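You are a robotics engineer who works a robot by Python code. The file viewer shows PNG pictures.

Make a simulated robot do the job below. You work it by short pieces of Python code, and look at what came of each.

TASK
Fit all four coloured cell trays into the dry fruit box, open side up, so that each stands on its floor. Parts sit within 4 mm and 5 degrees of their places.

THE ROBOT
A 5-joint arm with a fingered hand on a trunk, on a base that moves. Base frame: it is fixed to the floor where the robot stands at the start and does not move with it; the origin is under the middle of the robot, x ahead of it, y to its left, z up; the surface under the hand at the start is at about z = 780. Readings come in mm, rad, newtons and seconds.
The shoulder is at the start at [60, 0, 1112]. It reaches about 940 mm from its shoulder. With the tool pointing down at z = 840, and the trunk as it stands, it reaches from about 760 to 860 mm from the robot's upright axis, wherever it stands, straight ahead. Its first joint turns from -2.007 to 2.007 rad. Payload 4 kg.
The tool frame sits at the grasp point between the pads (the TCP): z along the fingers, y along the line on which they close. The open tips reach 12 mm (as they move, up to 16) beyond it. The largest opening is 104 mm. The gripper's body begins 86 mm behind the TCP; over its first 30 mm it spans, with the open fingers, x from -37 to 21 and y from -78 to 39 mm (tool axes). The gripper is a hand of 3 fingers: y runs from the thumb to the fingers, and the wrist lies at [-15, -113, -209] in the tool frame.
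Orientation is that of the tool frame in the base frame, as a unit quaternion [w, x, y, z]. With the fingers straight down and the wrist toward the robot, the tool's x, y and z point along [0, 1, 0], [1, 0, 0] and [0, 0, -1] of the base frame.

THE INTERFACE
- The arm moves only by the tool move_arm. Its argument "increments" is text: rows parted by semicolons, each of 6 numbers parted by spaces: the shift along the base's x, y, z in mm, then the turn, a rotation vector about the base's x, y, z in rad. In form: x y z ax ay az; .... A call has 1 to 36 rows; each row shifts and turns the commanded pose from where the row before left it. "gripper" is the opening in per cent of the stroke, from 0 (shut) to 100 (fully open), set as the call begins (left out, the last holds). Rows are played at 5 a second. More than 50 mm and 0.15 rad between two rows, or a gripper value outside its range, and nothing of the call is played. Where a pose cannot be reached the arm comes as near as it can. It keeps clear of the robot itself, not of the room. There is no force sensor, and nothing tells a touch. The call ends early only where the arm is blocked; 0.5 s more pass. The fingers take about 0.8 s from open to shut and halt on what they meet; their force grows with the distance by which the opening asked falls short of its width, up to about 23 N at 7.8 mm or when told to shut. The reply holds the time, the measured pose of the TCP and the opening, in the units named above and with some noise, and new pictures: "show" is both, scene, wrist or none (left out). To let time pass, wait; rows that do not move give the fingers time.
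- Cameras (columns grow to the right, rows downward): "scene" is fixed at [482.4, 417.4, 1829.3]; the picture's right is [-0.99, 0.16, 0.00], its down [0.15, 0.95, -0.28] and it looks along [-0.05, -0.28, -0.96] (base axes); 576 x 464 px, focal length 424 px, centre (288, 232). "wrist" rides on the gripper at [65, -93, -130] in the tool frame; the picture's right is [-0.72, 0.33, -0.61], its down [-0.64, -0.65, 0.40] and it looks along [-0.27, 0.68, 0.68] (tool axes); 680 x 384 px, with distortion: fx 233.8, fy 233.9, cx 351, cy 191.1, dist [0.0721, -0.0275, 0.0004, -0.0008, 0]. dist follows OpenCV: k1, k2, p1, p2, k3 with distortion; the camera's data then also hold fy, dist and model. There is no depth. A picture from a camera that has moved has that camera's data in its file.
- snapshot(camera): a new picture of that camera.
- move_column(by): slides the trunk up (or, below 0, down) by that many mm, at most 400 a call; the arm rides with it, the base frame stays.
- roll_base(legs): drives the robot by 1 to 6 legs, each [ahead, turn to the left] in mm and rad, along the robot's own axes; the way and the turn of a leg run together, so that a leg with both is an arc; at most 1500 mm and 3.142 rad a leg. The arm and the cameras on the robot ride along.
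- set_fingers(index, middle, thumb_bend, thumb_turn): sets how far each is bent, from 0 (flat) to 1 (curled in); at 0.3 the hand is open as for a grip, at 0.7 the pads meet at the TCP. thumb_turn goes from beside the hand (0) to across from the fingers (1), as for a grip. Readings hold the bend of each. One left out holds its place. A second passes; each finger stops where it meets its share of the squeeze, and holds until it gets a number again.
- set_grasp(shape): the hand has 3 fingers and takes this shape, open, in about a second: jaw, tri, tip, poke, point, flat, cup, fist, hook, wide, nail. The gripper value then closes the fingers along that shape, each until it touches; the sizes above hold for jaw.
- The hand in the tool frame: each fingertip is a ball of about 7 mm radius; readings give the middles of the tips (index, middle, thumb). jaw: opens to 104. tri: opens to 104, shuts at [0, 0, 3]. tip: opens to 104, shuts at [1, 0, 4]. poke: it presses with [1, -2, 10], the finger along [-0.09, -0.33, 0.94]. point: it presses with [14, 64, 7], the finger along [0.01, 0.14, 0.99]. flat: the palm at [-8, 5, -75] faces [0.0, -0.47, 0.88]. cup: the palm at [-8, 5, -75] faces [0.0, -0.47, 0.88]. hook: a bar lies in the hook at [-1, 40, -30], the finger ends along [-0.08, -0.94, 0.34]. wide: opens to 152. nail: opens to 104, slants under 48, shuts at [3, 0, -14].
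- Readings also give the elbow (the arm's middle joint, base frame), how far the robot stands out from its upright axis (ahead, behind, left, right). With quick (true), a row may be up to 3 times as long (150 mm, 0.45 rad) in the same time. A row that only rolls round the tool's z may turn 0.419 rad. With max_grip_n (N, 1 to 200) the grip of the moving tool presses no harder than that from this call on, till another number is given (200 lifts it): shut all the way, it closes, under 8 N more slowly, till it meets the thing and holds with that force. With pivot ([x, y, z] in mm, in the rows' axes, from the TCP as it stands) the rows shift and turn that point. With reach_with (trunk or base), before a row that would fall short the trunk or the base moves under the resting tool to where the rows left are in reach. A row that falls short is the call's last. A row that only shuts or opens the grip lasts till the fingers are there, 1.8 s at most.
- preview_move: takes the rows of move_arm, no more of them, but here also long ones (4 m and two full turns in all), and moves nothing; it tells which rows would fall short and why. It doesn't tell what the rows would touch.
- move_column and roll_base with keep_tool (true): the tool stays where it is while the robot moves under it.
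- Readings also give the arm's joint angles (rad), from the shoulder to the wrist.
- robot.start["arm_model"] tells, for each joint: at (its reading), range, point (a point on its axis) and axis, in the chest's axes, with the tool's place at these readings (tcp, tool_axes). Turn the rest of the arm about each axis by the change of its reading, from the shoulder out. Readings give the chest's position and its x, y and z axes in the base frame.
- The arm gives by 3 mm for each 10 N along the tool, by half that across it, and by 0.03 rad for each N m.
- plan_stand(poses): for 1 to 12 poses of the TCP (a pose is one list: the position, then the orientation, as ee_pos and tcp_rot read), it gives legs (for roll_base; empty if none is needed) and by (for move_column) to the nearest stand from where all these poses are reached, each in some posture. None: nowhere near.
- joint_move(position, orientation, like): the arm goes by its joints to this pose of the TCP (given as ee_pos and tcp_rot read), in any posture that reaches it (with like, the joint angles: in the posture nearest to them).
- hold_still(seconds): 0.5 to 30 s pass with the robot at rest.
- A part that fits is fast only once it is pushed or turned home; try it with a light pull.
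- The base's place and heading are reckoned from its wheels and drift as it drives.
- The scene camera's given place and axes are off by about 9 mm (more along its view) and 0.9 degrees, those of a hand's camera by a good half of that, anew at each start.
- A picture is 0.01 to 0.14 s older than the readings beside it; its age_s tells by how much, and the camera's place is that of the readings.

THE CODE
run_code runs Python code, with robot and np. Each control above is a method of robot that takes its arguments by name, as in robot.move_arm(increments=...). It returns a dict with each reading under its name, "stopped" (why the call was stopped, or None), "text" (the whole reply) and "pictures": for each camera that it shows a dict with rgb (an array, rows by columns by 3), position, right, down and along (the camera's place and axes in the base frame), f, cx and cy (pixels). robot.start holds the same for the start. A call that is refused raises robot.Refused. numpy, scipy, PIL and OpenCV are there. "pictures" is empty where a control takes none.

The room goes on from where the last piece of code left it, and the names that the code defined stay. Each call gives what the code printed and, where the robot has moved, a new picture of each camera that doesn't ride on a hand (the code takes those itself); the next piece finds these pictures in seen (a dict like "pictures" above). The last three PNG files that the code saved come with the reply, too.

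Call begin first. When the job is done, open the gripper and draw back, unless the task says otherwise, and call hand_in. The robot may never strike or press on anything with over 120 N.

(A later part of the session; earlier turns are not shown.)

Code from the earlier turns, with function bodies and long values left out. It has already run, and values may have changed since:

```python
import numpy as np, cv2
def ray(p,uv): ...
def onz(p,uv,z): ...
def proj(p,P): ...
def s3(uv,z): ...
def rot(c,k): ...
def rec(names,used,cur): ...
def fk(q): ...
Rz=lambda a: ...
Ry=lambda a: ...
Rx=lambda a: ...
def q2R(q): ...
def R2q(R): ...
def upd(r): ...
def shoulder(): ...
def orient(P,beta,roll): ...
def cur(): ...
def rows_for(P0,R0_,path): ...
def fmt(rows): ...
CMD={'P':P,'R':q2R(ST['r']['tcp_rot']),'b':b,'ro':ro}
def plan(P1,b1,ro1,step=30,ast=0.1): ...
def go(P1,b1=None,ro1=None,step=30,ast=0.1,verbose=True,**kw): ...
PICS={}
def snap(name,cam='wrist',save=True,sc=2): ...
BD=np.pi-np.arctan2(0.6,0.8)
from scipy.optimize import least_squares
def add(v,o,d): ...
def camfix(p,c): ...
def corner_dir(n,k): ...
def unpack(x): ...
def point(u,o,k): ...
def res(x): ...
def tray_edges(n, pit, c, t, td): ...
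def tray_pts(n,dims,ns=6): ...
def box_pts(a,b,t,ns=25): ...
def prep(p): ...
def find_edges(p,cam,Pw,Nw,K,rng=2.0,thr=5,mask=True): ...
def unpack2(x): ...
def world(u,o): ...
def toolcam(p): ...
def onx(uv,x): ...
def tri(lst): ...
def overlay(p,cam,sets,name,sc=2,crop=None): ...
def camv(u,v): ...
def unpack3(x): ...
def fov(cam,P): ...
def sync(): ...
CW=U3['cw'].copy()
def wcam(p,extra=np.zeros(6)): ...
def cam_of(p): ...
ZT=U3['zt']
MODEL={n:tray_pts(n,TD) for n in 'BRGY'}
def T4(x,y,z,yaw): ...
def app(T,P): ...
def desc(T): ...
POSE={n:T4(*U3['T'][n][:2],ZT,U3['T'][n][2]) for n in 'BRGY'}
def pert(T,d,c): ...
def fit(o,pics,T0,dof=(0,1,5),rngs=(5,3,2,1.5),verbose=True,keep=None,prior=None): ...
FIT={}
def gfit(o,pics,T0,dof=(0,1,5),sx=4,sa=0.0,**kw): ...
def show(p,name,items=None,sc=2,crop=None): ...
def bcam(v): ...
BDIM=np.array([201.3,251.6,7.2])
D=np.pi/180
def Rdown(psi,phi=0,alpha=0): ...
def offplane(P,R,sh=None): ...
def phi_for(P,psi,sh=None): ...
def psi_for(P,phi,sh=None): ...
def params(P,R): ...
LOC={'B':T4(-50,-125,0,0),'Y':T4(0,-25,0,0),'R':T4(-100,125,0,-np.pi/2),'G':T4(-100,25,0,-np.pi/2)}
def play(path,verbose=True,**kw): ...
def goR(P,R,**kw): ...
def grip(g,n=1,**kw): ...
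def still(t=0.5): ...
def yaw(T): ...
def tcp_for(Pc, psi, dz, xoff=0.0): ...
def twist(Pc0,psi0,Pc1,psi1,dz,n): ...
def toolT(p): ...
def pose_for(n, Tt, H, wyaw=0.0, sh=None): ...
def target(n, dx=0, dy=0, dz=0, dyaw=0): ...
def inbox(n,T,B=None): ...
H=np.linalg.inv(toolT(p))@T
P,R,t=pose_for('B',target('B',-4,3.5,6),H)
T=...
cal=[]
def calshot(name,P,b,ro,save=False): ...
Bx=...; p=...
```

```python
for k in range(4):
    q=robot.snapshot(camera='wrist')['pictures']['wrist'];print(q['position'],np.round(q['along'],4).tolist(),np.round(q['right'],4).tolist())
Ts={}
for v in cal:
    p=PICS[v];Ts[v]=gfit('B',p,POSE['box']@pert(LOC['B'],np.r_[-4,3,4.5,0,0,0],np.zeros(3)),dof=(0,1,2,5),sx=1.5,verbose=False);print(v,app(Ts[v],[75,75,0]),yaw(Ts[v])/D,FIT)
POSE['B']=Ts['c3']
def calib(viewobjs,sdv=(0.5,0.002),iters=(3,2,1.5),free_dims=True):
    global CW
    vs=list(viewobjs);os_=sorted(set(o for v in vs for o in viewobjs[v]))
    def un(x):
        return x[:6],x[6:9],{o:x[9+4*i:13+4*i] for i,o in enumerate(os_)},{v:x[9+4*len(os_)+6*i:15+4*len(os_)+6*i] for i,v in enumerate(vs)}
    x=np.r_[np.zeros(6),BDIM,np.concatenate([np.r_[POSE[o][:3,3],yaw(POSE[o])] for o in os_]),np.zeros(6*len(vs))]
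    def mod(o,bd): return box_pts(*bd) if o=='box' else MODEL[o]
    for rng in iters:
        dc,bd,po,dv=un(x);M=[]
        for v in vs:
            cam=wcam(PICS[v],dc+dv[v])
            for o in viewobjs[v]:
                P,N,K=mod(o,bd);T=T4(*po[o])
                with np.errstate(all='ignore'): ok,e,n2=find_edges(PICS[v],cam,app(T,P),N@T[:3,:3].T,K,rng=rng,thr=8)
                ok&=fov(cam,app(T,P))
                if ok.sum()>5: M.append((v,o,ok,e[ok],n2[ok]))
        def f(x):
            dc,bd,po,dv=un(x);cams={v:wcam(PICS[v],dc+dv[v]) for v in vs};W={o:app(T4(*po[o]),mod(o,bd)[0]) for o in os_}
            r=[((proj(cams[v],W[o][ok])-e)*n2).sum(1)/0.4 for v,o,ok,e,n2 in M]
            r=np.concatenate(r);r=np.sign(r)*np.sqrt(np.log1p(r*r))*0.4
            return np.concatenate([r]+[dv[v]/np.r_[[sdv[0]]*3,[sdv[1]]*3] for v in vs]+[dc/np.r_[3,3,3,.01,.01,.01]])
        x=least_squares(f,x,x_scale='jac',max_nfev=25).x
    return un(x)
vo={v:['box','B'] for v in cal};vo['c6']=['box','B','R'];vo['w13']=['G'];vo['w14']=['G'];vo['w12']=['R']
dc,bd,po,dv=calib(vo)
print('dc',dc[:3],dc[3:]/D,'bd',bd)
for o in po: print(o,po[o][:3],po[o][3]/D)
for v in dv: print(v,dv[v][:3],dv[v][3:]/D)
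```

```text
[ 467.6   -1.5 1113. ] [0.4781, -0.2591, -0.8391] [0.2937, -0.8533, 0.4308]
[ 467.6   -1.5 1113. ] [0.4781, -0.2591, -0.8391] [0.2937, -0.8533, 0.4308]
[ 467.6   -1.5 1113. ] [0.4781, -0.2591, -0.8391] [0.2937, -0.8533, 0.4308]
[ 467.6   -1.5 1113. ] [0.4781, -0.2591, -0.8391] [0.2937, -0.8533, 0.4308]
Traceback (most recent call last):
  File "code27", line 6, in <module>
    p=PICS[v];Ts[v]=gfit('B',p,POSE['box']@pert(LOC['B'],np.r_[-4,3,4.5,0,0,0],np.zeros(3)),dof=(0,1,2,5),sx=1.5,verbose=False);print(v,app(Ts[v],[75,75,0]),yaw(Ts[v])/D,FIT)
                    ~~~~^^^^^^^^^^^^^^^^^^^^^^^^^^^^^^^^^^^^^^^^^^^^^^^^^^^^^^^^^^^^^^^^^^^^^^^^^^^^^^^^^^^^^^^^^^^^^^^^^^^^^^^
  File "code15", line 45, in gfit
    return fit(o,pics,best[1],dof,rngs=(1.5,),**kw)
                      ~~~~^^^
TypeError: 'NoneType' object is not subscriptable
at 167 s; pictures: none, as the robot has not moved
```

```python
def gfit(o,pics,T0,dof=(0,1,5),sx=4,sa=0.0,verbose=True,rngs=(5,3,2,1.5),keep=None):
    best=None;c=app(T0,MODEL[o][0]).mean(0)
    for a in ([0,-sa,sa] if sa else [0]):
      for dx,dy in [(0,0),(sx,sx),(-sx,sx),(sx,-sx),(-sx,-sx)]:
        try: T=fit(o,pics,pert(T0,np.array([dx,dy,0,0,0,a]),c),dof,verbose=False,rngs=rngs,keep=keep)
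        except Exception as ex: continue
        if best is None or FIT['inl']>best[0]: best=(FIT['inl'],T)
    return fit(o,pics,best[1],dof,rngs=(1.5,),verbose=verbose,keep=keep)
for k in range(4):
    still();q=snap('t%d'%k,save=False);print(q['ee'],q['position'],np.round(q['along'],4).tolist(),np.round(q['right'],4).tolist())
Ts={}
for v in cal:
    p=PICS[v];Ts[v]=gfit('B',p,POSE['box']@pert(LOC['B'],np.r_[-4,3,4.5,0,0,0],np.zeros(3)),dof=(0,1,2,5),sx=1.5,verbose=False);print(v,app(Ts[v],[75,75,0]),yaw(Ts[v])/D,FIT)
POSE['B']=Ts['c3']
def calib(viewobjs,sdv=(0.5,0.002),iters=(3,2,1.5)):
    vs=list(viewobjs);os_=sorted(set(o for v in vs for o in viewobjs[v]))
    def un(x):
        return x[:6],x[6:9],{o:x[9+4*i:13+4*i] for i,o in enumerate(os_)},{v:x[9+4*len(os_)+6*i:15+4*len(os_)+6*i] for i,v in enumerate(vs)}
    x=np.r_[np.zeros(6),BDIM,np.concatenate([np.r_[POSE[o][:3,3],yaw(POSE[o])] for o in os_]),np.zeros(6*len(vs))]
    def mod(o,bd): return box_pts(*bd) if o=='box' else MODEL[o]
    for rng in iters:
        dc,bd,po,dv=un(x);M=[]
        for v in vs:
            cam=wcam(PICS[v],dc+dv[v])
            for o in viewobjs[v]:
                P,N,K=mod(o,bd);T=T4(*po[o])
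                with np.errstate(all='ignore'): ok,e,n2=find_edges(PICS[v],cam,app(T,P),N@T[:3,:3].T,K,rng=rng,thr=8)
                ok&=fov(cam,app(T,P))
                if ok.sum()>5: M.append((v,o,ok,e[ok],n2[ok]))
        def f(x):
            dc,bd,po,dv=un(x);cams={v:wcam(PICS[v],dc+dv[v]) for v in vs};W={o:app(T4(*po[o]),mod(o,bd)[0]) for o in os_}
            r=[((proj(cams[v],W[o][ok])-e)*n2).sum(1)/0.4 for v,o,ok,e,n2 in M]
            r=np.concatenate(r);r=np.sign(r)*np.sqrt(np.log1p(r*r))*0.6
            return np.concatenate([r]+[dv[v]/np.r_[[sdv[0]]*3,[sdv[1]]*3] for v in vs]+[dc/np.r_[3,3,3,.01,.01,.01]])
        x=least_squares(f,x,x_scale='jac',max_nfev=25).x
    return un(x)
vo={v:['box','B'] for v in cal};vo['c6']=['box','B','R'];vo['w13']=['G'];vo['w14']=['G'];vo['w12']=['R']
dc,bd,po,dv=calib(vo)
print('dc',dc[:3],dc[3:]/D,'bd',bd)
for o in po: print(o,po[o][:3],po[o][3]/D)
for v in dv: print(v,dv[v][:3],dv[v][3:]/D)
```

```text
[521.3 -60.4 959.2] [ 467.5   -1.5 1113. ] [0.4781, -0.2591, -0.8392] [0.2937, -0.8533, 0.4308]
[521.3 -60.4 959.2] [ 467.5   -1.5 1113. ] [0.4781, -0.2591, -0.8392] [0.2937, -0.8533, 0.4308]
[521.3 -60.4 959.2] [ 467.5   -1.5 1113. ] [0.4781, -0.2591, -0.8392] [0.2936, -0.8533, 0.4308]
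[521.3 -60.4 959.2] [ 467.5   -1.5 1113. ] [0.4781, -0.2591, -0.8392] [0.2937, -0.8533, 0.4308]
c1 [[622.85 -62.72 823.95]] 16.499062907232524 {'n': 175, 'inl': np.int64(167), 'med': np.float64(0.15508935565558135)}
c2 [[621.67 -62.45 823.96]] 16.494954487039166 {'n': 192, 'inl': np.int64(186), 'med': np.float64(0.1072449099795286)}
c3 [[619.47 -62.44 823.81]] 16.54393533753576 {'n': 189, 'inl': np.int64(189), 'med': np.float64(0.1180801022668082)}
c4 [[619.25 -62.42 823.68]] 16.573733858292027 {'n': 174, 'inl': np.int64(166), 'med': np.float64(0.09629867051342145)}
c5 [[619.87 -62.91 824.54]] 16.637856409383378 {'n': 180, 'inl': np.int64(175), 'med': np.float64(0.12372098196635806)}
c6 [[620.55 -63.3  823.89]] 16.63150550017895 {'n': 184, 'inl': np.int64(182), 'med': np.float64(0.10166951662646487)}
c7 [[621.19 -60.7  823.02]] 16.558177214274238 {'n': 149, 'inl': np.int64(138), 'med': np.float64(0.1889543112146802)}
dc [ 0.13  0.08 -0.4 ] [-0.04  0.06  0.06] bd [201.21 251.52   6.91]
B [ 569.42 -156.11  824.42] 16.508798611656342
G [445.21 412.51 823.55] 7.199288917863235
R [354.49 184.93 824.18] 20.76034132009834
box [586.96 -23.85 821.15] 16.777576107202375
c1 [-0.48 -0.4   0.18] [ 0.13 -0.02  0.07]
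c2 [-0.36  0.63 -0.29] [-0.16 -0.1  -0.16]
c3 [ 0.25 -0.25 -0.13] [ 0.05  0.02 -0.01]
c4 [-0.07 -0.55 -0.3 ] [ 0.1  -0.01  0.03]
c5 [-0.03 -0.05  0.6 ] [ 0.   -0.02  0.03]
c6 [ 0.22  0.2  -0.02] [-0.03 -0.01  0.03]
c7 [ 0.53  0.38 -0.11] [-0.14  0.15 -0.02]
w13 [-0.3  -0.28  0.29] [-0.   -0.   -0.03]
w14 [ 0.3   0.28 -0.29] [0.07 0.   0.06]
w12 [-0.07  0.04  0.05] [-0.03  0.01  0.  ]
at 169 s; pictures: scene
```

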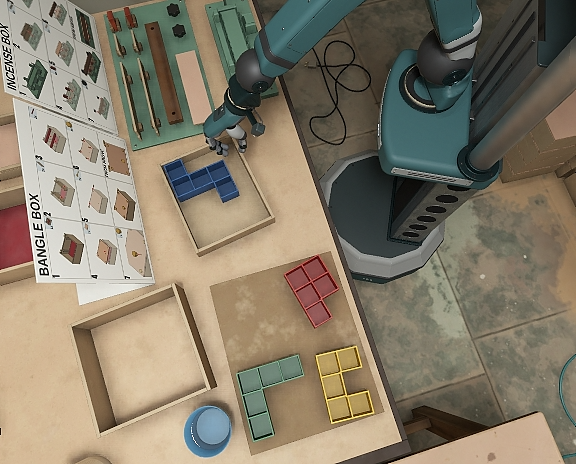

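```python
cmds={'c1':[560,-100,880],'c2':[600,-130,890],'c3':[600,-90,960],'c4':[560,-60,900],'c5':[600,20,900],'c6':[560,40,900],'c7':[520,-60,960]}
m=np.mean([app(Ts[v],[75,75,0])[0] for v in cal],0)
for v in cal: print(v,'read-cmd',PICS[v]['ee']-cmds[v],'B est - mean',app(Ts[v],[75,75,0])[0]-m)
CW=CW+dc;BDIM=bd.copy();MODEL['box']=box_pts(*BDIM)
POSE['box']=T4(*po['box']);POSE['B']=T4(*po['B']);ZB=po['box'][2]
inbox('B',POSE['B'])
```

```text
c1 read-cmd [0.6 1.8 0.6] B est - mean [ 2.16 -0.3   0.11]
c2 read-cmd [-0.5  0.5  1. ] B est - mean [ 0.98 -0.03  0.12]
c3 read-cmd [ 0.5  0.8 -0.8] B est - mean [-1.22 -0.02 -0.03]
c4 read-cmd [ 1.5 -1.4  0.2] B est - mean [-1.45  0.   -0.15]
c5 read-cmd [ 0.5  1.2 -0.1] B est - mean [-0.83 -0.49  0.7 ]
c6 read-cmd [ 1.2  0.4 -0.7] B est - mean [-0.14 -0.88  0.05]
c7 read-cmd [ 1.3 -0.4 -0.8] B est - mean [ 0.5   1.72 -0.81]
B in box: top d [-4.61  3.09  3.27] bottom d [-4.61  3.09] yaw -0.27 pitch 0.00 roll 0.00
at 169 s; pictures: none, as the robot has not moved
```

```python
def measure(n,p,T0,dof=range(6),sx=1.5,**kw): return gfit(n,p,T0,dof=dof,sx=sx,**kw)
Pc=app(POSE['B'],[75,75,0])[0];psi=yaw(POSE['box'])
grip(62)
P,R,f=tcp_for(Pc,psi,40);goR(P,R)
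P,R,f=tcp_for(Pc,psi,-11);goR(P,R,step=10);still();p=snap('w23',save=False)
T=measure('B',p,POSE['B'],dof=(0,1,2,5));print(app(np.linalg.inv(T),p['tips']@p['R'].T+p['ee']))
grip(0,n=5,max_grip_n=4)
ey=POSE['box'][:3,1];ex=POSE['box'][:3,0]
play(twist(Pc,psi,Pc-ey*4.2,psi,-11,4));still()
grip(62,n=2)
go(CMD['P']+[0,0,50],step=12);grip(25)
def survey(names,P=(600,-110,900),b=np.pi,ro=0,tag='sv',showit=True):
    go(P,b,ro,verbose=False);still(0.6);p=snap(tag,save=False)
    Bx=gfit('box',p,POSE['box'],dof=(0,1,2,5),sx=1.5);out={'box':Bx}
    for n in names:
        out[n]=gfit(n,p,Bx@REL[n],dof=(0,1,2,5),sx=2.5);inbox(n,out[n],Bx);REL[n]=np.linalg.inv(Bx)@out[n]
    if showit: show(p,'ov1',out)
    return p,out
REL={'B':pert(np.linalg.inv(POSE['box'])@POSE['B'],np.r_[0,-4,0,0,0,0],np.zeros(3))}
p,out=survey(['B'])
```

```text
gap 64.0 [[5.7, 38.9, 4.1], [-10.5, 39.2, 4.1], [-0.1, -39.9, 3.0]] [521.3, -60.4, 959.2]
t 172.2 at [622.0, -62.4, 866.8] err [ 2.56 -1.44 -0.86] [-0.03 -0.06 -0.31] gap 64.4 q [-0.436, 0.658, 0.0, 1.929, 0.0, -0.106, -0.246] chest [-3.2, -101.4, 1112.6]
t 173.8 at [620.8, -61.0, 815.6] err [ 1.36 -0.04 -1.06] [ 0.13 -0.04 -0.3 ] gap 64.4 q [-0.438, 0.782, 0.0, 1.904, 0.0, -0.208, -0.243] chest [-3.2, -101.3, 1112.6]
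B xyz [ 570.15 -156.61  824.65] yaw 16.33 pitch 0.00 roll 0.00 n 74 inl 67 med 0.15
[[114.15  82.51 -14.23]
 [114.48  66.48 -11.84]
 [ 33.95  76.98 -12.15]]
gap 49.1 [[5.7, 32.4, 3.9], [-11.1, 31.4, 4.3], [-0.2, -32.6, 2.3]] [620.5, -61.2, 815.3]
t 177.1 at [622.0, -64.9, 815.2] err [ 1.35  0.07 -1.45] [-0.07 -0.01 -0.06] gap 49.1 chest z 1112.6
gap 64.9 [[6.4, 39.8, 3.8], [-10.7, 38.4, 4.3], [0.1, -39.9, 3.0]] [622.0, -65.5, 817.4]
t 180.1 at [622.4, -63.9, 864.7] err [ 1.75  1.07 -1.95] [ 0.19 -0.05 -0.06] gap 64.9 q [-0.433, 0.661, 0.0, 1.925, 0.0, -0.105, -0.255] chest [-3.2, -101.4, 1112.6]
gap 25.1 [[5.4, 19.7, 4.5], [-11.1, 19.5, 3.7], [-0.1, -22.3, 3.9]] [622.6, -64.0, 864.6]
box xyz [589.01 -24.17 821.45] yaw 16.70 pitch 0.00 roll 0.00 n 146 inl 131 med 0.15
B xyz [ 573.04 -161.2   825.2 ] yaw 17.05 pitch 0.00 roll 0.00 n 178 inl 175 med 0.13
B in box: top d [-5.14 -1.2   3.75] bottom d [-5.14 -1.2 ] yaw 0.35 pitch 0.00 roll 0.00
at 184 s; pictures: scene, ov1.png
```

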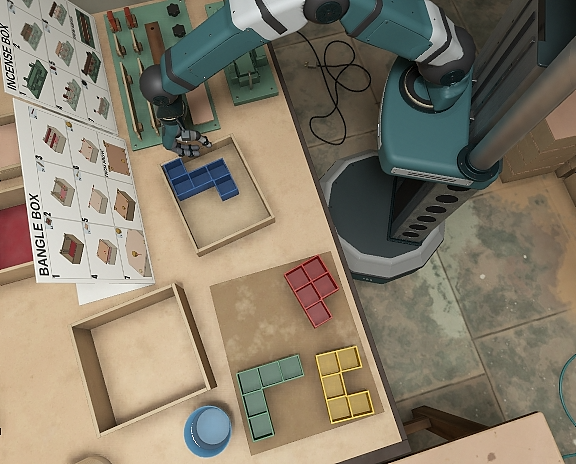

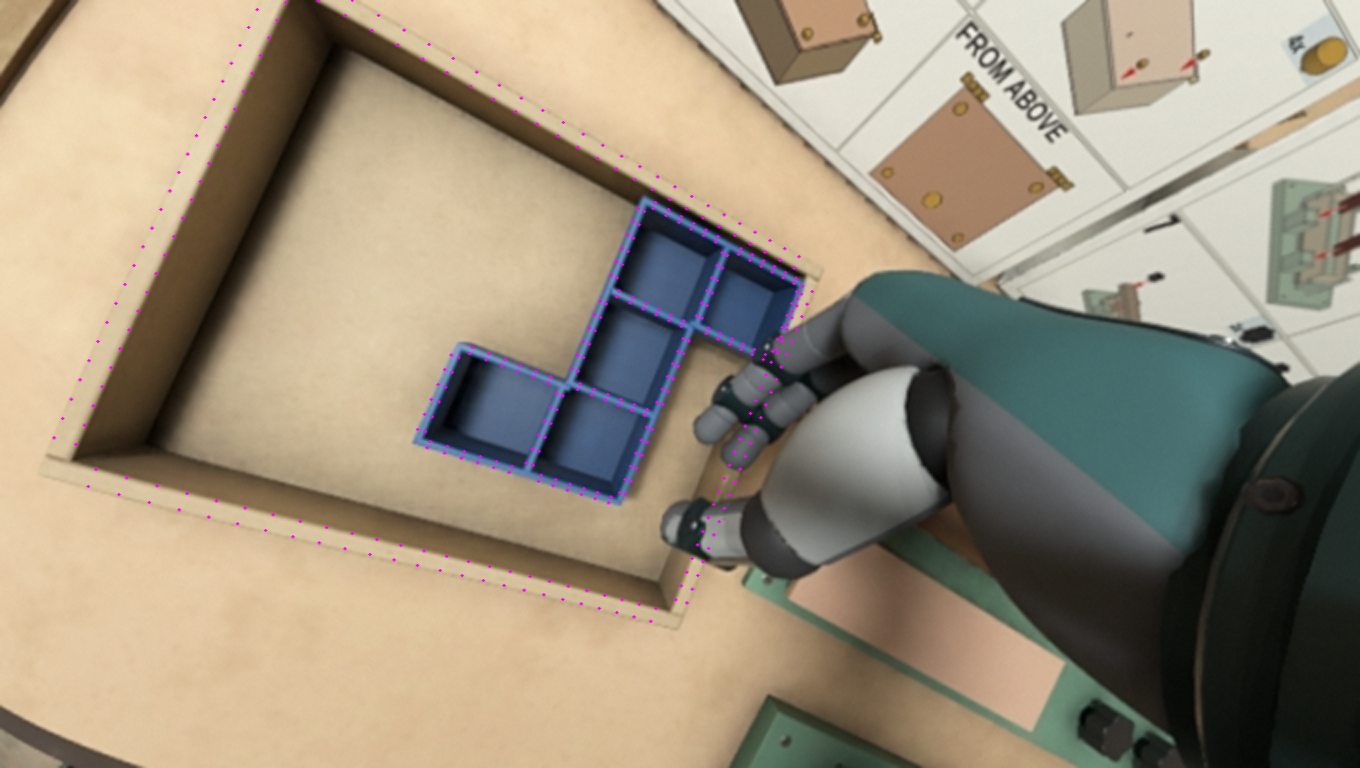

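```python
POSE['B']=POSE['box']@REL['B']
go([520,100,930],BD,0,verbose=False)
grip(37)
Cx=app(POSE['Y'],[50,50,0])[0];psi=yaw(POSE['Y'])+45*D
def dvec(a): return np.array([np.cos(a),np.sin(a),0])
P,R,f=tcp_for(Cx+3.5*dvec(psi),psi,90);goR(P,R);print(f/D)
P,R,f=tcp_for(Cx+3.5*dvec(psi),psi,18);goR(P,R,step=15);still();p=snap('y1',save=False)
T=gfit('Y',p,POSE['Y'],dof=(0,1,2,5),sx=2);show(p,'ov1',{'Y':T})
def tips(T,p): return app(np.linalg.inv(T),p['tips']@p['R'].T+p['ee'])
print(tips(T,p))
```

```text
gap 35.1 [[5.8, 25.7, 4.1], [-10.7, 26.2, 4.1], [-0.1, -27.5, 2.8]] [519.4, 100.1, 929.2]
t 190.8 at [357.8, 471.7, 917.3] err [ 3.53  0.96 -0.17] [ 0.12 -0.07 -0.25] gap 35.4 q [-1.403, 0.747, 0.0, 1.576, 0.0, 0.152, 0.274] chest [-3.3, -101.3, 1112.6]
9.605664070809159
t 192.3 at [357.1, 470.4, 844.5] err [ 2.83 -0.34 -0.97] [ 0.27 -0.   -0.26] gap 35.4 q [-1.405, 0.888, 0.0, 1.56, 0.0, 0.024, 0.276] chest [-3.3, -101.4, 1112.7]
Y xyz [308.09 415.6  825.14] yaw 3.39 pitch 0.00 roll 0.00 n 128 inl 126 med 0.17
[[65.97 74.47 16.29]
 [77.8  63.3  13.49]
 [32.51 32.68 16.39]]
at 193 s; pictures: scene, ov1.png
```

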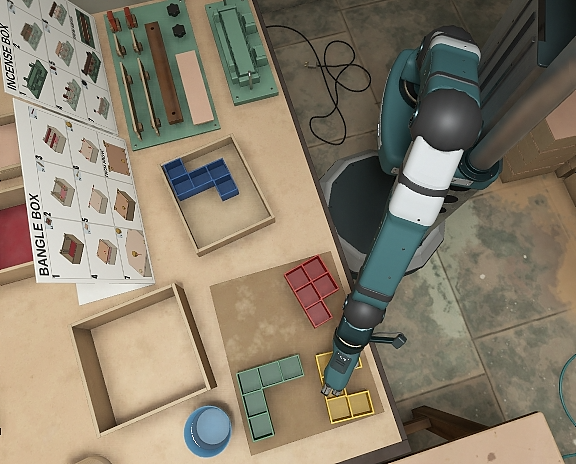

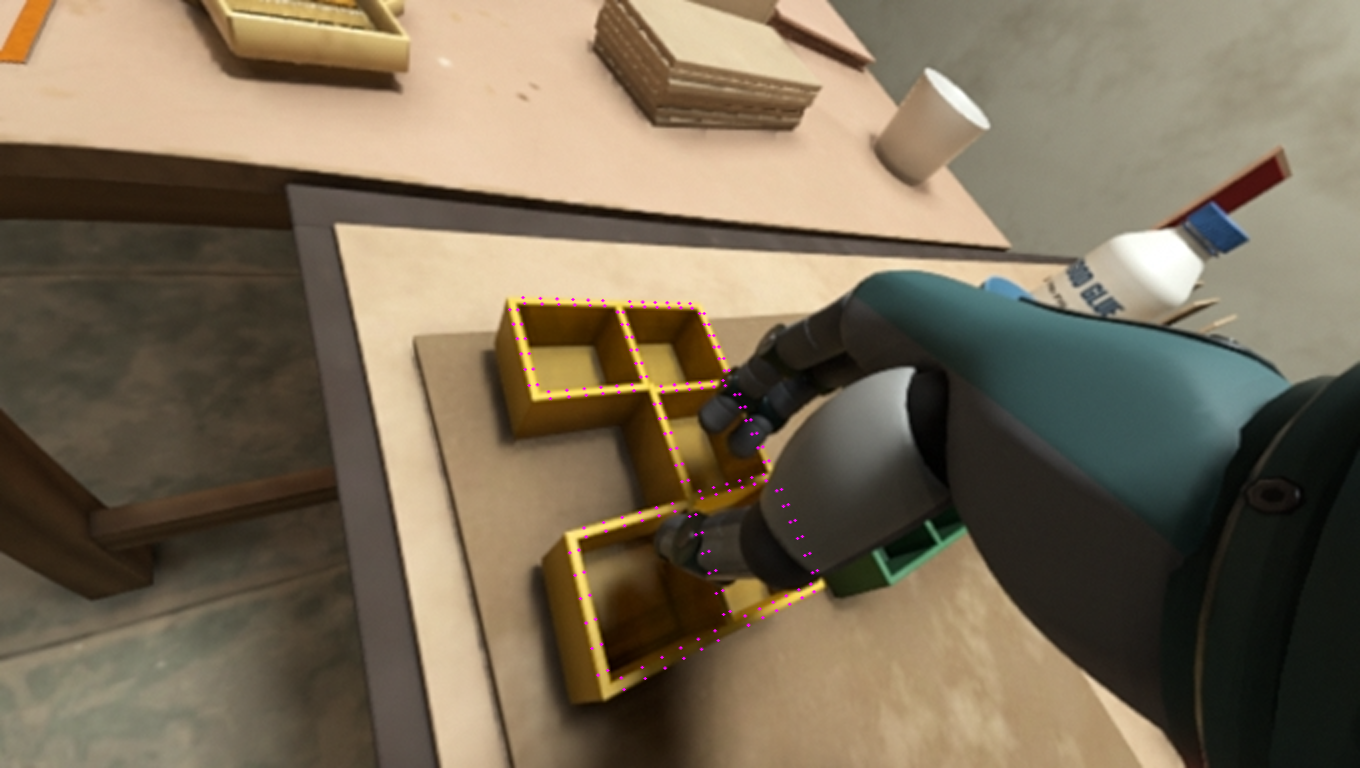

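```python
POSE['Y']=T4(305.8,414.6,ZT,yaw(T))
P,R,f=tcp_for(Cx+3.5*dvec(psi),psi,-11);goR(P,R,step=8)
grip(0,n=5,max_grip_n=3);still();p=snap('y2',save=False)
T=gfit('Y',p,T,dof=range(6),sx=1.5);print(tips(T,p))
def dtwist(C0,psi0,C1,psi1,off,dz,n):
    path=[]
    for k in range(1,n+1):
        t=k/n;a=psi0+(psi1-psi0)*t;P,R,f=tcp_for(C0+(C1-C0)*t+off*dvec(a),a,dz);path.append((P,R))
    print('phi end',f/D);return path
psi1=psi+20*D
play(dtwist(Cx,psi,Cx,psi1,3.5,-11,12));still();p=snap('y3',save=False)
T=gfit('Y',p,pert(T,np.r_[0,0,0,0,0,psi1-psi],app(T,[50,50,0])[0]),dof=range(6),sx=2,sa=0.05);print(tips(T,p));show(p,'ov1',{'Y':T})
```

```text
t 194.0 at [356.4, 470.9, 815.5] err [ 2.13  0.16 -0.97] [ 0.01 -0.03 -0.24] gap 36.7 q [-1.405, 0.949, 0.0, 1.543, 0.0, -0.017, 0.274] chest [-3.3, -101.3, 1112.6]
gap 18.9 [[6.4, 17.3, 4.3], [-11.1, 16.1, 2.9], [-0.2, -16.8, 3.8]] [356.3, 471.0, 815.7]
Y xyz [301.92 420.68 824.68] yaw -0.95 pitch 0.02 roll -0.08 n 116 inl 114 med 0.14
[[ 59.42  68.92 -11.99]
 [ 71.87  56.59 -13.58]
 [ 42.13  38.81 -12.71]]
phi end -4.652035899182209
t 199.0 at [353.3, 471.9, 815.7] err [ 1.05  0.47 -0.43] [-0.08 -0.11  0.17] gap 17.9 chest z 1112.6
Y xyz [318.14 409.12 826.27] yaw 16.79 pitch 0.12 roll -0.13 n 109 inl 99 med 0.19
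[[ 57.88  67.27 -15.22]
 [ 70.88  54.38 -13.1 ]
 [ 40.8   36.43 -14.04]]
at 199 s; pictures: scene, ov1.png
```

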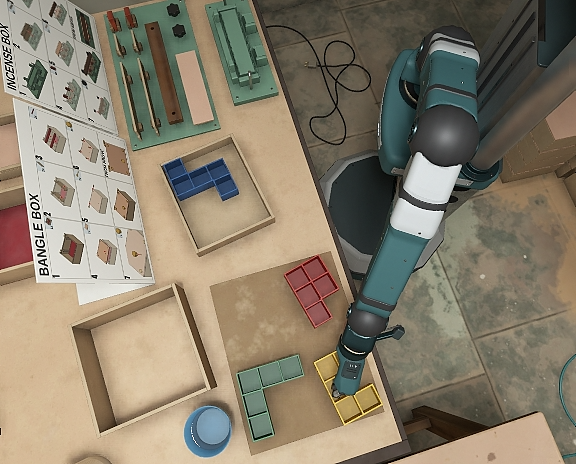

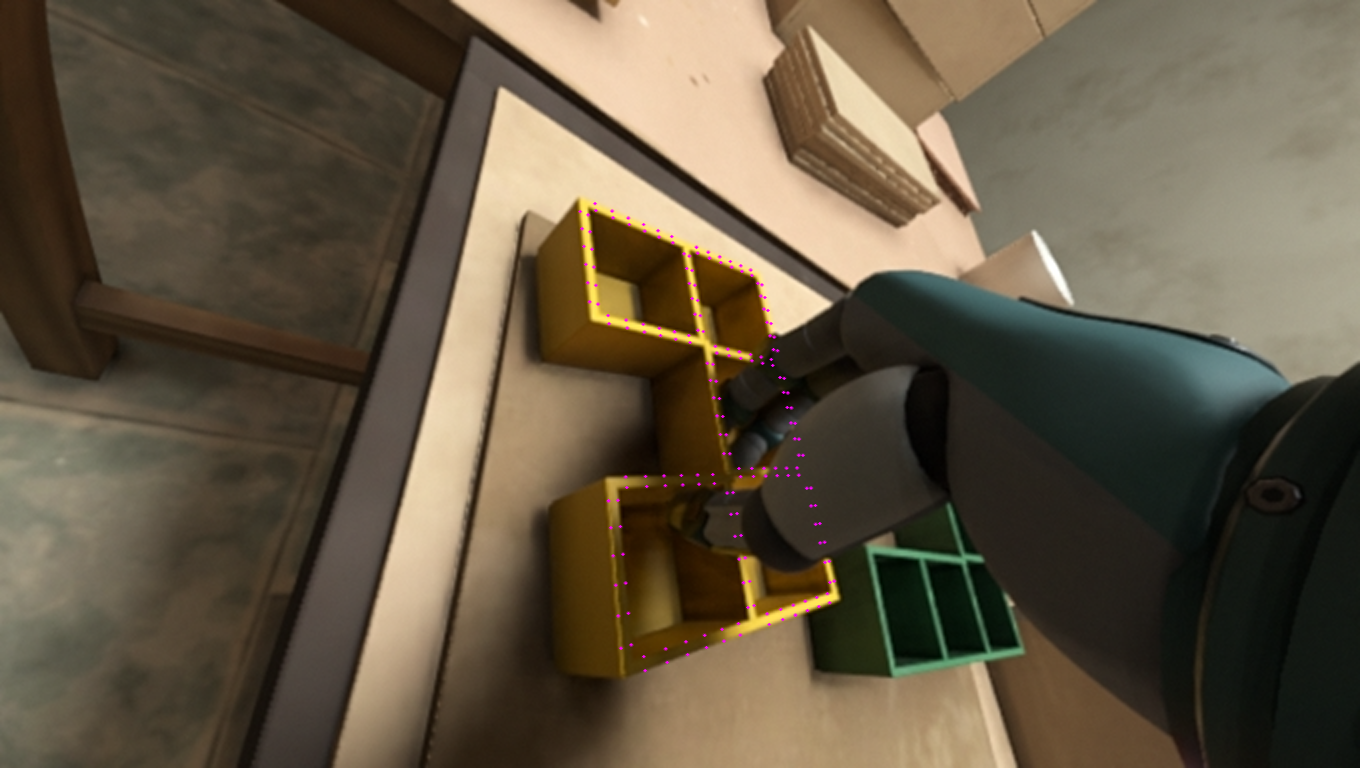

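```python
psi2=psi1+21*D
play(dtwist(Cx,psi1,Cx+[3,-2,0],psi2,3.5,-11,14));still();p=snap('y4',save=False)
T=gfit('Y',p,pert(T,np.r_[0,0,0,0,0,psi2-psi1],app(T,[50,50,0])[0]),dof=range(6),sx=2,sa=0.05);print(tips(T,p))
grip(35,n=2)
go(CMD['P']-CMD['R'][:,2]*30,step=8);go(CMD['P']+[0,0,50],step=20);grip(25)
go([390,420,900],np.pi-0.25,-0.2);still();p=snap('y5',save=False)
T=gfit('Y',p,T4(*T[:2,3],ZT,yaw(T)),dof=(0,1,2,5),sx=3,sa=0.05);POSE['Y']=T;show(p,'ov1')
```

```text
phi end -21.4030619753586
t 202.6 at [355.0, 468.7, 814.8] err [ 2.02 -0.35 -0.68] [-0.03 -0.16  0.03] gap 18.7 chest z 1112.6
Y xyz [348.13 395.85 824.55] yaw 39.59 pitch 0.08 roll -0.21 n 105 inl 81 med 0.22
[[ 60.32  69.3  -16.68]
 [ 72.34  57.98 -10.51]
 [ 42.45  39.36 -13.51]]
gap 35.6 [[6.7, 25.9, 3.6], [-11.2, 25.5, 3.9], [0.3, -25.7, 3.9]] [355.2, 470.1, 813.7]
t 205.6 at [345.2, 469.5, 842.3] err [ 3.17  0.35 -1.11] [-0.04  0.09 -0.13] gap 35.6 q [-1.466, 0.871, 0.0, 1.618, 0.0, -0.082, -0.576] chest [-3.2, -101.3, 1112.6]
t 206.7 at [344.4, 469.4, 893.6] err [2.37 0.25 0.19] [ 0.09  0.09 -0.22] gap 35.6 q [-1.466, 0.766, 0.0, 1.637, 0.0, 0.005, -0.576] chest [-3.1, -101.1, 1112.6]
gap 26.6 [[6.8, 19.5, 3.9], [-11.2, 19.7, 4.3], [-0.3, -20.9, 2.7]] [344.5, 469.2, 893.5]
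t 209.8 at [391.1, 419.3, 899.9] err [ 1.1 -0.7 -0.1] [-0.23  0.09 -0.1 ] gap 27.4 q [-1.342, 0.922, 0.0, 1.189, 0.0, 0.785, -0.201] chest [-3.1, -101.0, 1112.6]
Y xyz [349.09 396.85 823.65] yaw 39.58 pitch 0.00 roll 0.00 n 182 inl 180 med 0.12
at 210 s; pictures: scene, ov1.png
```

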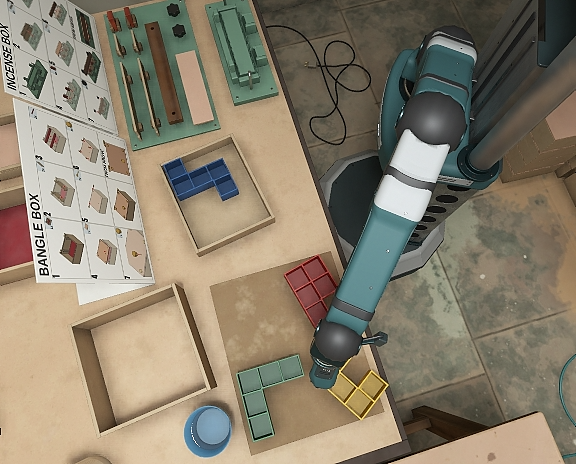

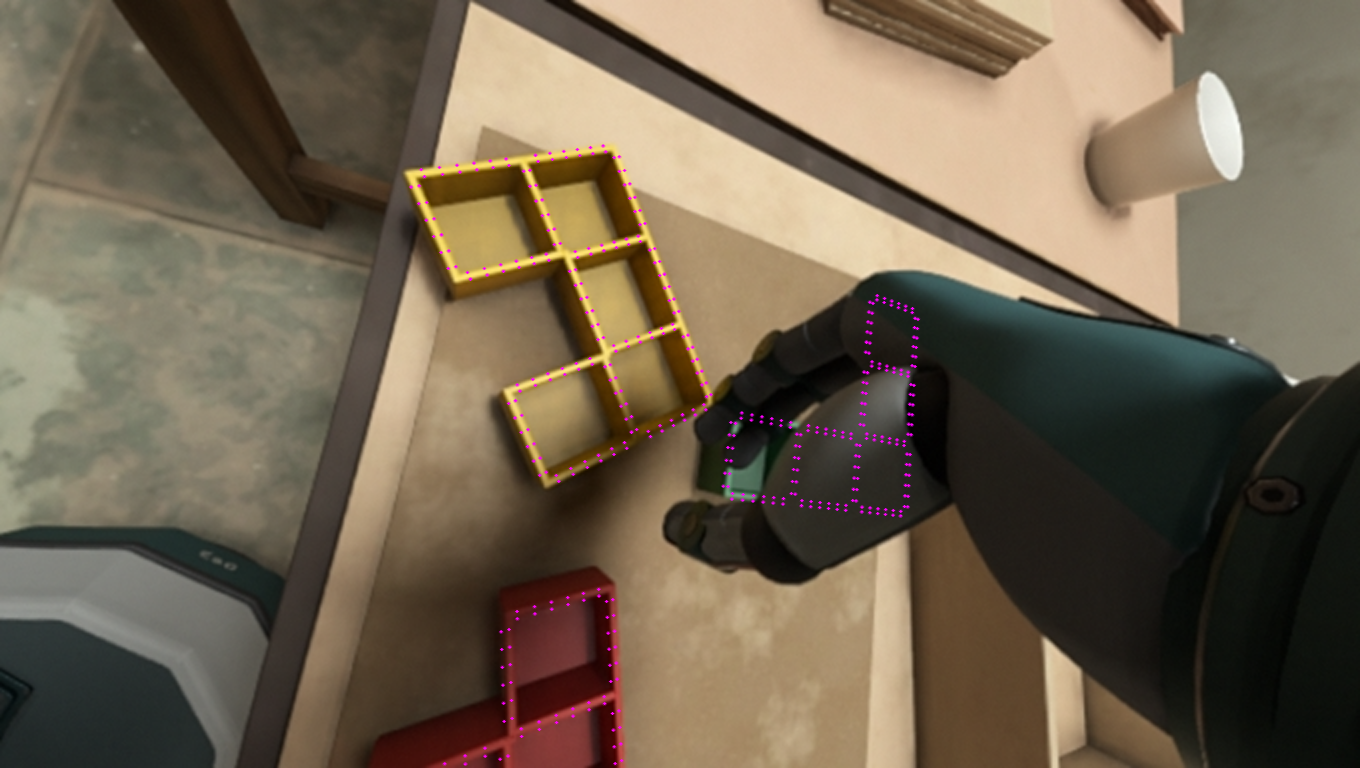

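```python
POSE['Y']=T4(T[0,3]-0.5,T[1,3],ZT,yaw(T))
Cx=app(POSE['Y'],[74.7,75,0])[0];psi=yaw(POSE['Y'])
grip(60)
P,R,f=tcp_for(Cx,psi,70);goR(P,R);print(f/D)
P,R,f=tcp_for(Cx,psi,18);goR(P,R,step=15);still();p=snap('y6',save=False)
T=gfit('Y',p,POSE['Y'],dof=(0,1,2,5),sx=2);tp=tips(T,p);print(tp)
assert tp[:2,0].min()>108.5 and tp[2,0]<42
P,R,f=tcp_for(Cx,psi,-11);goR(P,R,step=8)
grip(0,n=5,max_grip_n=3)
# needed heading for the final thin pinch
Tt=target('Y',-3,0.5,4);Pp=app(Tt,[52,75,-8])[0];fY=phi_for(Pp,yaw(Tt))
need=psi_for(Cx-23*dvec(65*D)+[0,0,-8],fY);print('phi',fY/D,'need',need/D)
psi1=need+1.3*D
play(dtwist(Cx,psi,Cx,psi1,0,-11,16));grip(60,n=2);still();p=snap('y7',save=False)
T=gfit('Y',p,pert(T,np.r_[0,0,0,0,0,psi1-psi],app(T,[75,75,0])[0]),dof=range(6),sx=2,sa=0.04);print(tips(T,p));show(p,'ov1',{'Y':T})
```

```text
gap 59.3 [[6.1, 38.1, 3.8], [-11.1, 37.4, 3.5], [0.5, -39.2, 2.8]] [391.2, 419.1, 900.0]
t 214.0 at [360.1, 501.9, 896.5] err [ 1.95 -0.63 -1.06] [-0.    0.17 -0.25] gap 59.5 q [-1.414, 0.84, 0.0, 1.494, 0.0, 0.099, 0.487] chest [-3.2, -101.2, 1112.6]
17.651322630666723
t 215.3 at [359.2, 502.7, 845.7] err [1.05 0.17 0.14] [-0.03  0.04 -0.  ] gap 59.5 q [-1.415, 0.941, 0.0, 1.48, 0.0, 0.014, 0.487] chest [-3.2, -101.2, 1112.6]
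Y xyz [349.   396.36 824.88] yaw 39.65 pitch 0.00 roll 0.00 n 125 inl 114 med 0.14
[[114.35  82.05  18.91]
 [113.59  65.57  13.98]
 [ 37.03  76.65  18.25]]
t 217.0 at [361.1, 503.2, 816.3] err [ 2.95  0.67 -0.26] [-0.03  0.04 -0.  ] gap 59.5 q [-1.415, 1.005, 0.0, 1.452, 0.0, -0.021, 0.487] chest [-3.2, -101.2, 1112.6]
gap 45.0 [[6.2, 29.1, 3.4], [-10.6, 29.3, 4.3], [0.1, -32.1, 2.3]] [361.2, 503.1, 816.1]
phi -1.7294053993893237 need 65.0495535675526
phi end -2.5025742578583436
t 222.3 at [359.6, 501.6, 816.9] err [ 2.73 -1.31  0.7 ] [ 0.13 -0.22 -0.02] gap 44.5 chest z 1112.7
gap 63.9 [[6.4, 38.6, 4.3], [-10.7, 38.0, 4.0], [0.3, -38.7, 3.6]] [359.9, 501.5, 816.7]
Y xyz [392.2  401.07 824.94] yaw 63.34 pitch 0.14 roll -0.10 n 114 inl 99 med 0.21
[[113.58  82.28 -12.17]
 [113.86  65.21 -11.11]
 [ 36.69  72.2  -11.67]]
at 224 s; pictures: scene, ov1.png
```

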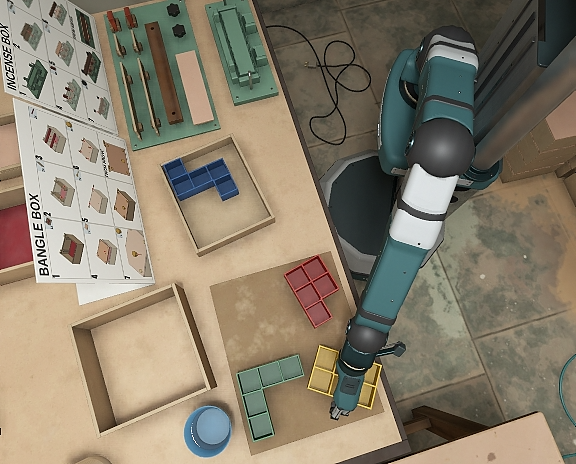

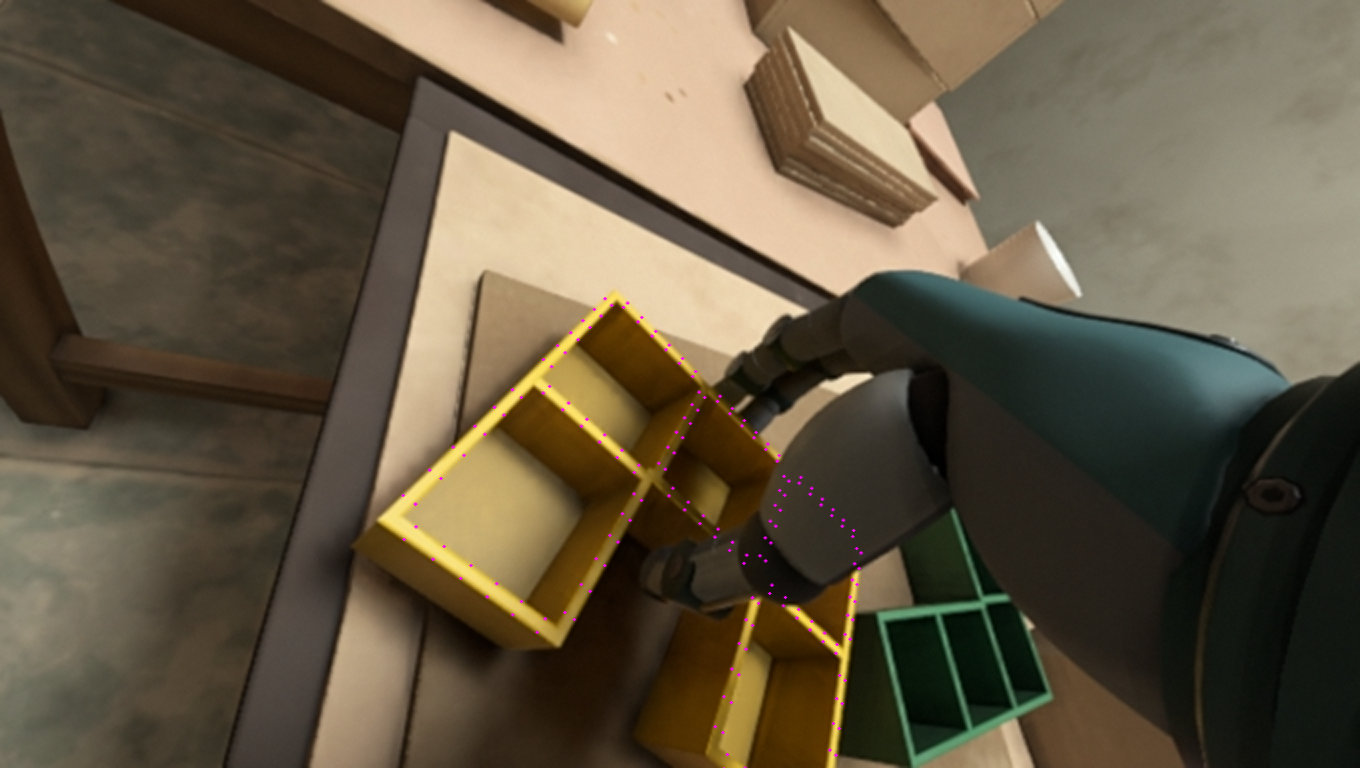

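```python
POSE['Y']=T4(T[0,3]-1.2,T[1,3]+0.3,ZT,yaw(T))
go(CMD['P']+[0,0,34],step=10);grip(22)
Cx=app(POSE['Y'],[52.8,75,0])[0];psi=64.8*D
P,R,f=tcp_for(Cx,psi,18);goR(P,R,step=10);still();p=snap('y8',save=False)
T=gfit('Y',p,POSE['Y'],dof=(0,1,2,5),sx=2);tp=tips(T,p);print(tp)
assert tp[:2,0].min()>62 and tp[2,0]<42
P,R,f=tcp_for(Cx,psi,-12);goR(P,R,step=8)
grip(0,n=5,max_grip_n=16);still();p=snap('y9',save=False)
T=gfit('Y',p,T,dof=range(6),sx=2,sa=0.03);print(tips(T,p));show(p,'ov1',{'Y':T});H=np.linalg.inv(toolT(p))@T
```

```text
t 225.2 at [356.8, 502.7, 850.4] err [-0.07 -0.21  0.2 ] [ 0.29 -0.01 -0.14] gap 64.1 q [-1.442, 0.951, 0.0, 1.384, 0.0, 0.155, -0.073] chest [-3.2, -101.2, 1112.6]
gap 21.2 [[6.1, 18.7, 5.6], [-10.9, 17.5, 3.5], [-0.4, -20.4, 2.8]] [356.7, 502.7, 850.1]
t 227.6 at [346.7, 484.2, 844.9] err [ 0.47  1.32 -0.33] [-0.07 -0.13  0.13] gap 22.3 q [-1.442, 0.909, 0.0, 1.491, 0.0, 0.096, -0.044] chest [-3.2, -101.2, 1112.6]
Y xyz [393.53 400.43 824.47] yaw 63.26 pitch 0.00 roll 0.00 n 121 inl 110 med 0.19
[[71.86 85.42 16.09]
 [71.73 69.12 16.92]
 [34.94 78.56 17.15]]
t 229.3 at [347.1, 482.8, 815.7] err [ 0.87 -0.08  0.47] [-0.07 -0.13  0.13] gap 22.3 q [-1.442, 0.972, 0.0, 1.473, 0.0, 0.052, -0.045] chest [-3.2, -101.3, 1112.6]
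gap 0.0 [[7.4, 2.5, 3.7], [-9.6, 4.7, 3.7], [1.0, -9.2, 2.6]] [347.4, 482.9, 815.2]
Y xyz [399.14 404.27 826.06] yaw 68.18 pitch 0.33 roll -0.19 n 113 inl 100 med 0.16
[[ 56.76  84.45 -14.05]
 [ 57.99  67.36 -13.64]
 [ 44.71  78.75 -12.86]]
at 232 s; pictures: scene, ov1.png
```

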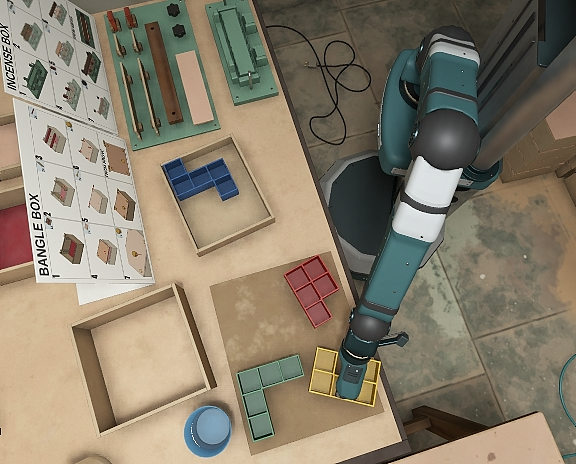

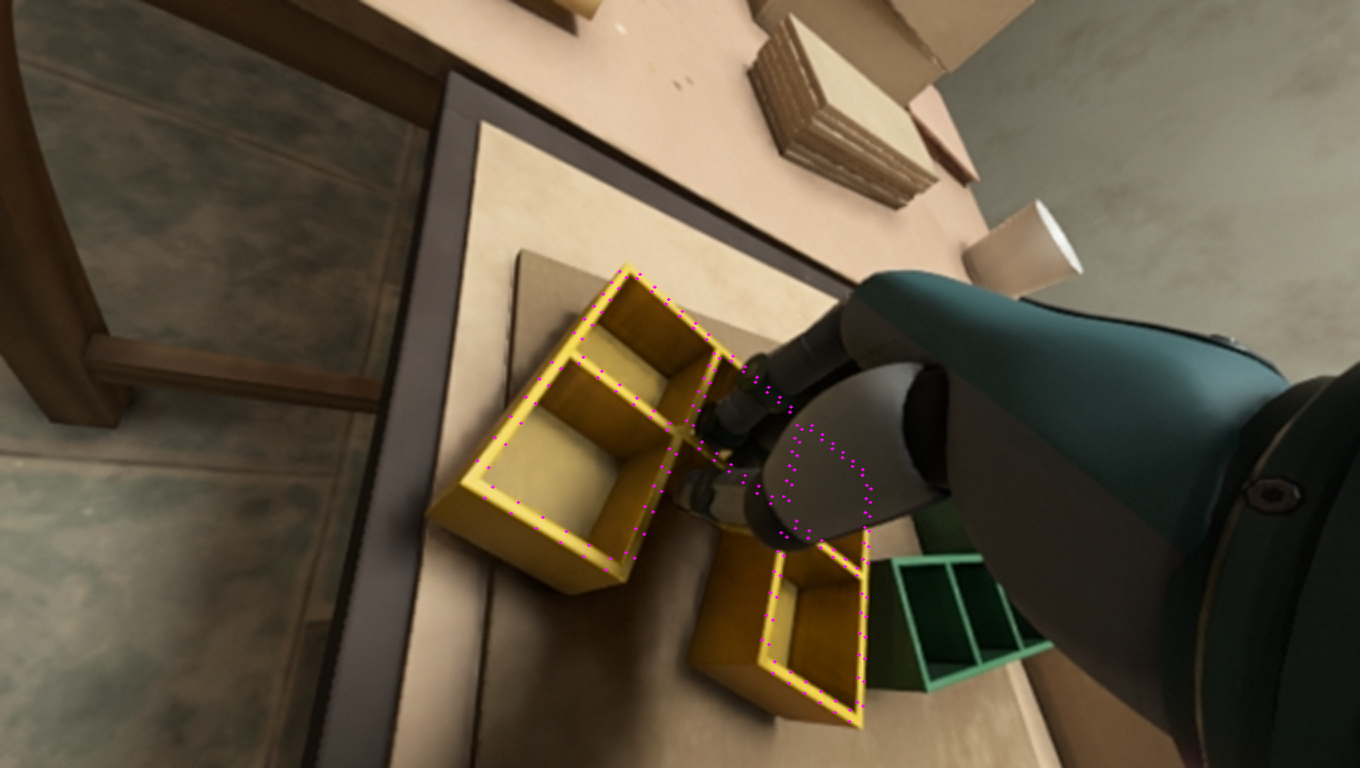

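```python
go(CMD['P']+[0,0,18],step=4);still(1);p=snap('y10',save=False)
T=gfit('Y',p,toolT(p)@H,dof=range(6),sx=2,sa=0.03);print(tips(T,p));H=np.linalg.inv(toolT(p))@T
still(2);p=snap('y11',save=False)
T=gfit('Y',p,toolT(p)@H,dof=range(6),sx=1);print(tips(T,p));H=np.linalg.inv(toolT(p))@T;show(p,'ov1',{'Y':T})
P,R,t=pose_for('Y',target('Y',-2,0,50),H);print('misfit',t/D)
```

```text
t 233.3 at [348.1, 482.8, 833.3] err [ 1.87 -0.08  0.07] [-0.19 -0.1   0.13] gap 0.0 q [-1.44, 0.935, 0.0, 1.478, 0.0, 0.082, -0.045] chest [-3.2, -101.2, 1112.6]
Y xyz [391.82 401.16 850.83] yaw 61.60 pitch 4.43 roll -1.90 n 110 inl 109 med 0.19
[[ 55.82  83.59 -15.26]
 [ 57.51  67.56 -13.82]
 [ 44.19  78.63 -14.48]]
Y xyz [394.37 405.   851.87] yaw 63.66 pitch 9.52 roll 0.40 n 108 inl 95 med 0.24
[[ 57.11  84.89 -13.65]
 [ 57.85  64.3  -13.32]
 [ 44.11  76.84 -14.21]]
misfit -1.1140000073471912
at 236 s; pictures: scene, ov1.png
```

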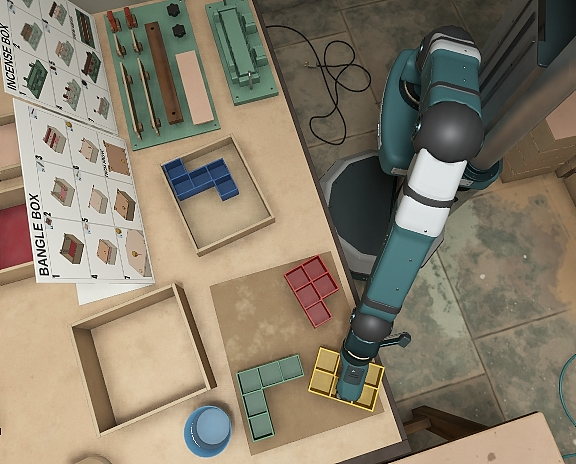

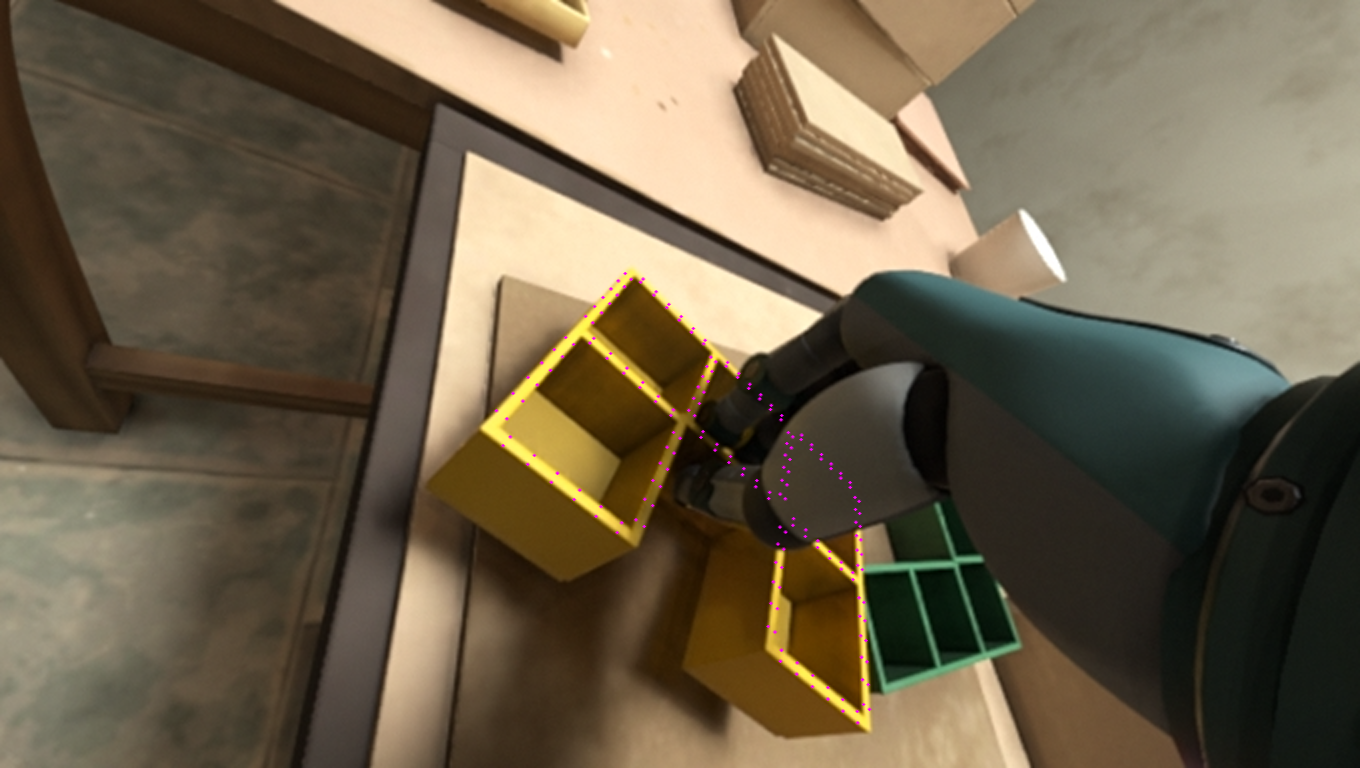

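```python
go(CMD['P']+[0,0,-18],step=3);grip(22,n=2);still();p=snap('y12',save=False)
T=gfit('Y',p,T4(394.5,402,824.5,64*D),dof=range(6),sx=3,sa=0.05);print(tips(T,p));show(p,'ov1',{'Y':T})
go(CMD['P']+[0,0,36],step=10)
POSE['Y']=T4(T[0,3]-0.8,T[1,3],ZT,yaw(T))
```

```text
t 238.4 at [346.6, 482.5, 815.7] err [ 0.37 -0.38  0.47] [-0.19 -0.1   0.12] gap 0.0 q [-1.44, 0.972, 0.0, 1.47, 0.0, 0.054, -0.045] chest [-3.1, -101.2, 1112.6]
gap 23.4 [[6.1, 19.3, 3.7], [-11.4, 17.4, 4.2], [0.0, -18.7, 3.3]] [345.5, 483.4, 815.1]
Y xyz [400.97 409.2  825.54] yaw 70.88 pitch -0.08 roll -0.22 n 114 inl 101 med 0.18
[[ 71.73  80.74 -14.  ]
 [ 69.48  63.98 -14.14]
 [ 33.31  78.62 -13.37]]
t 241.7 at [347.6, 482.5, 851.1] err [ 1.37 -0.38 -0.13] [-0.19 -0.1   0.12] gap 24.2 q [-1.44, 0.897, 0.0, 1.489, 0.0, 0.11, -0.045] chest [-3.3, -101.4, 1112.6]
at 242 s; pictures: scene, ov1.png
```

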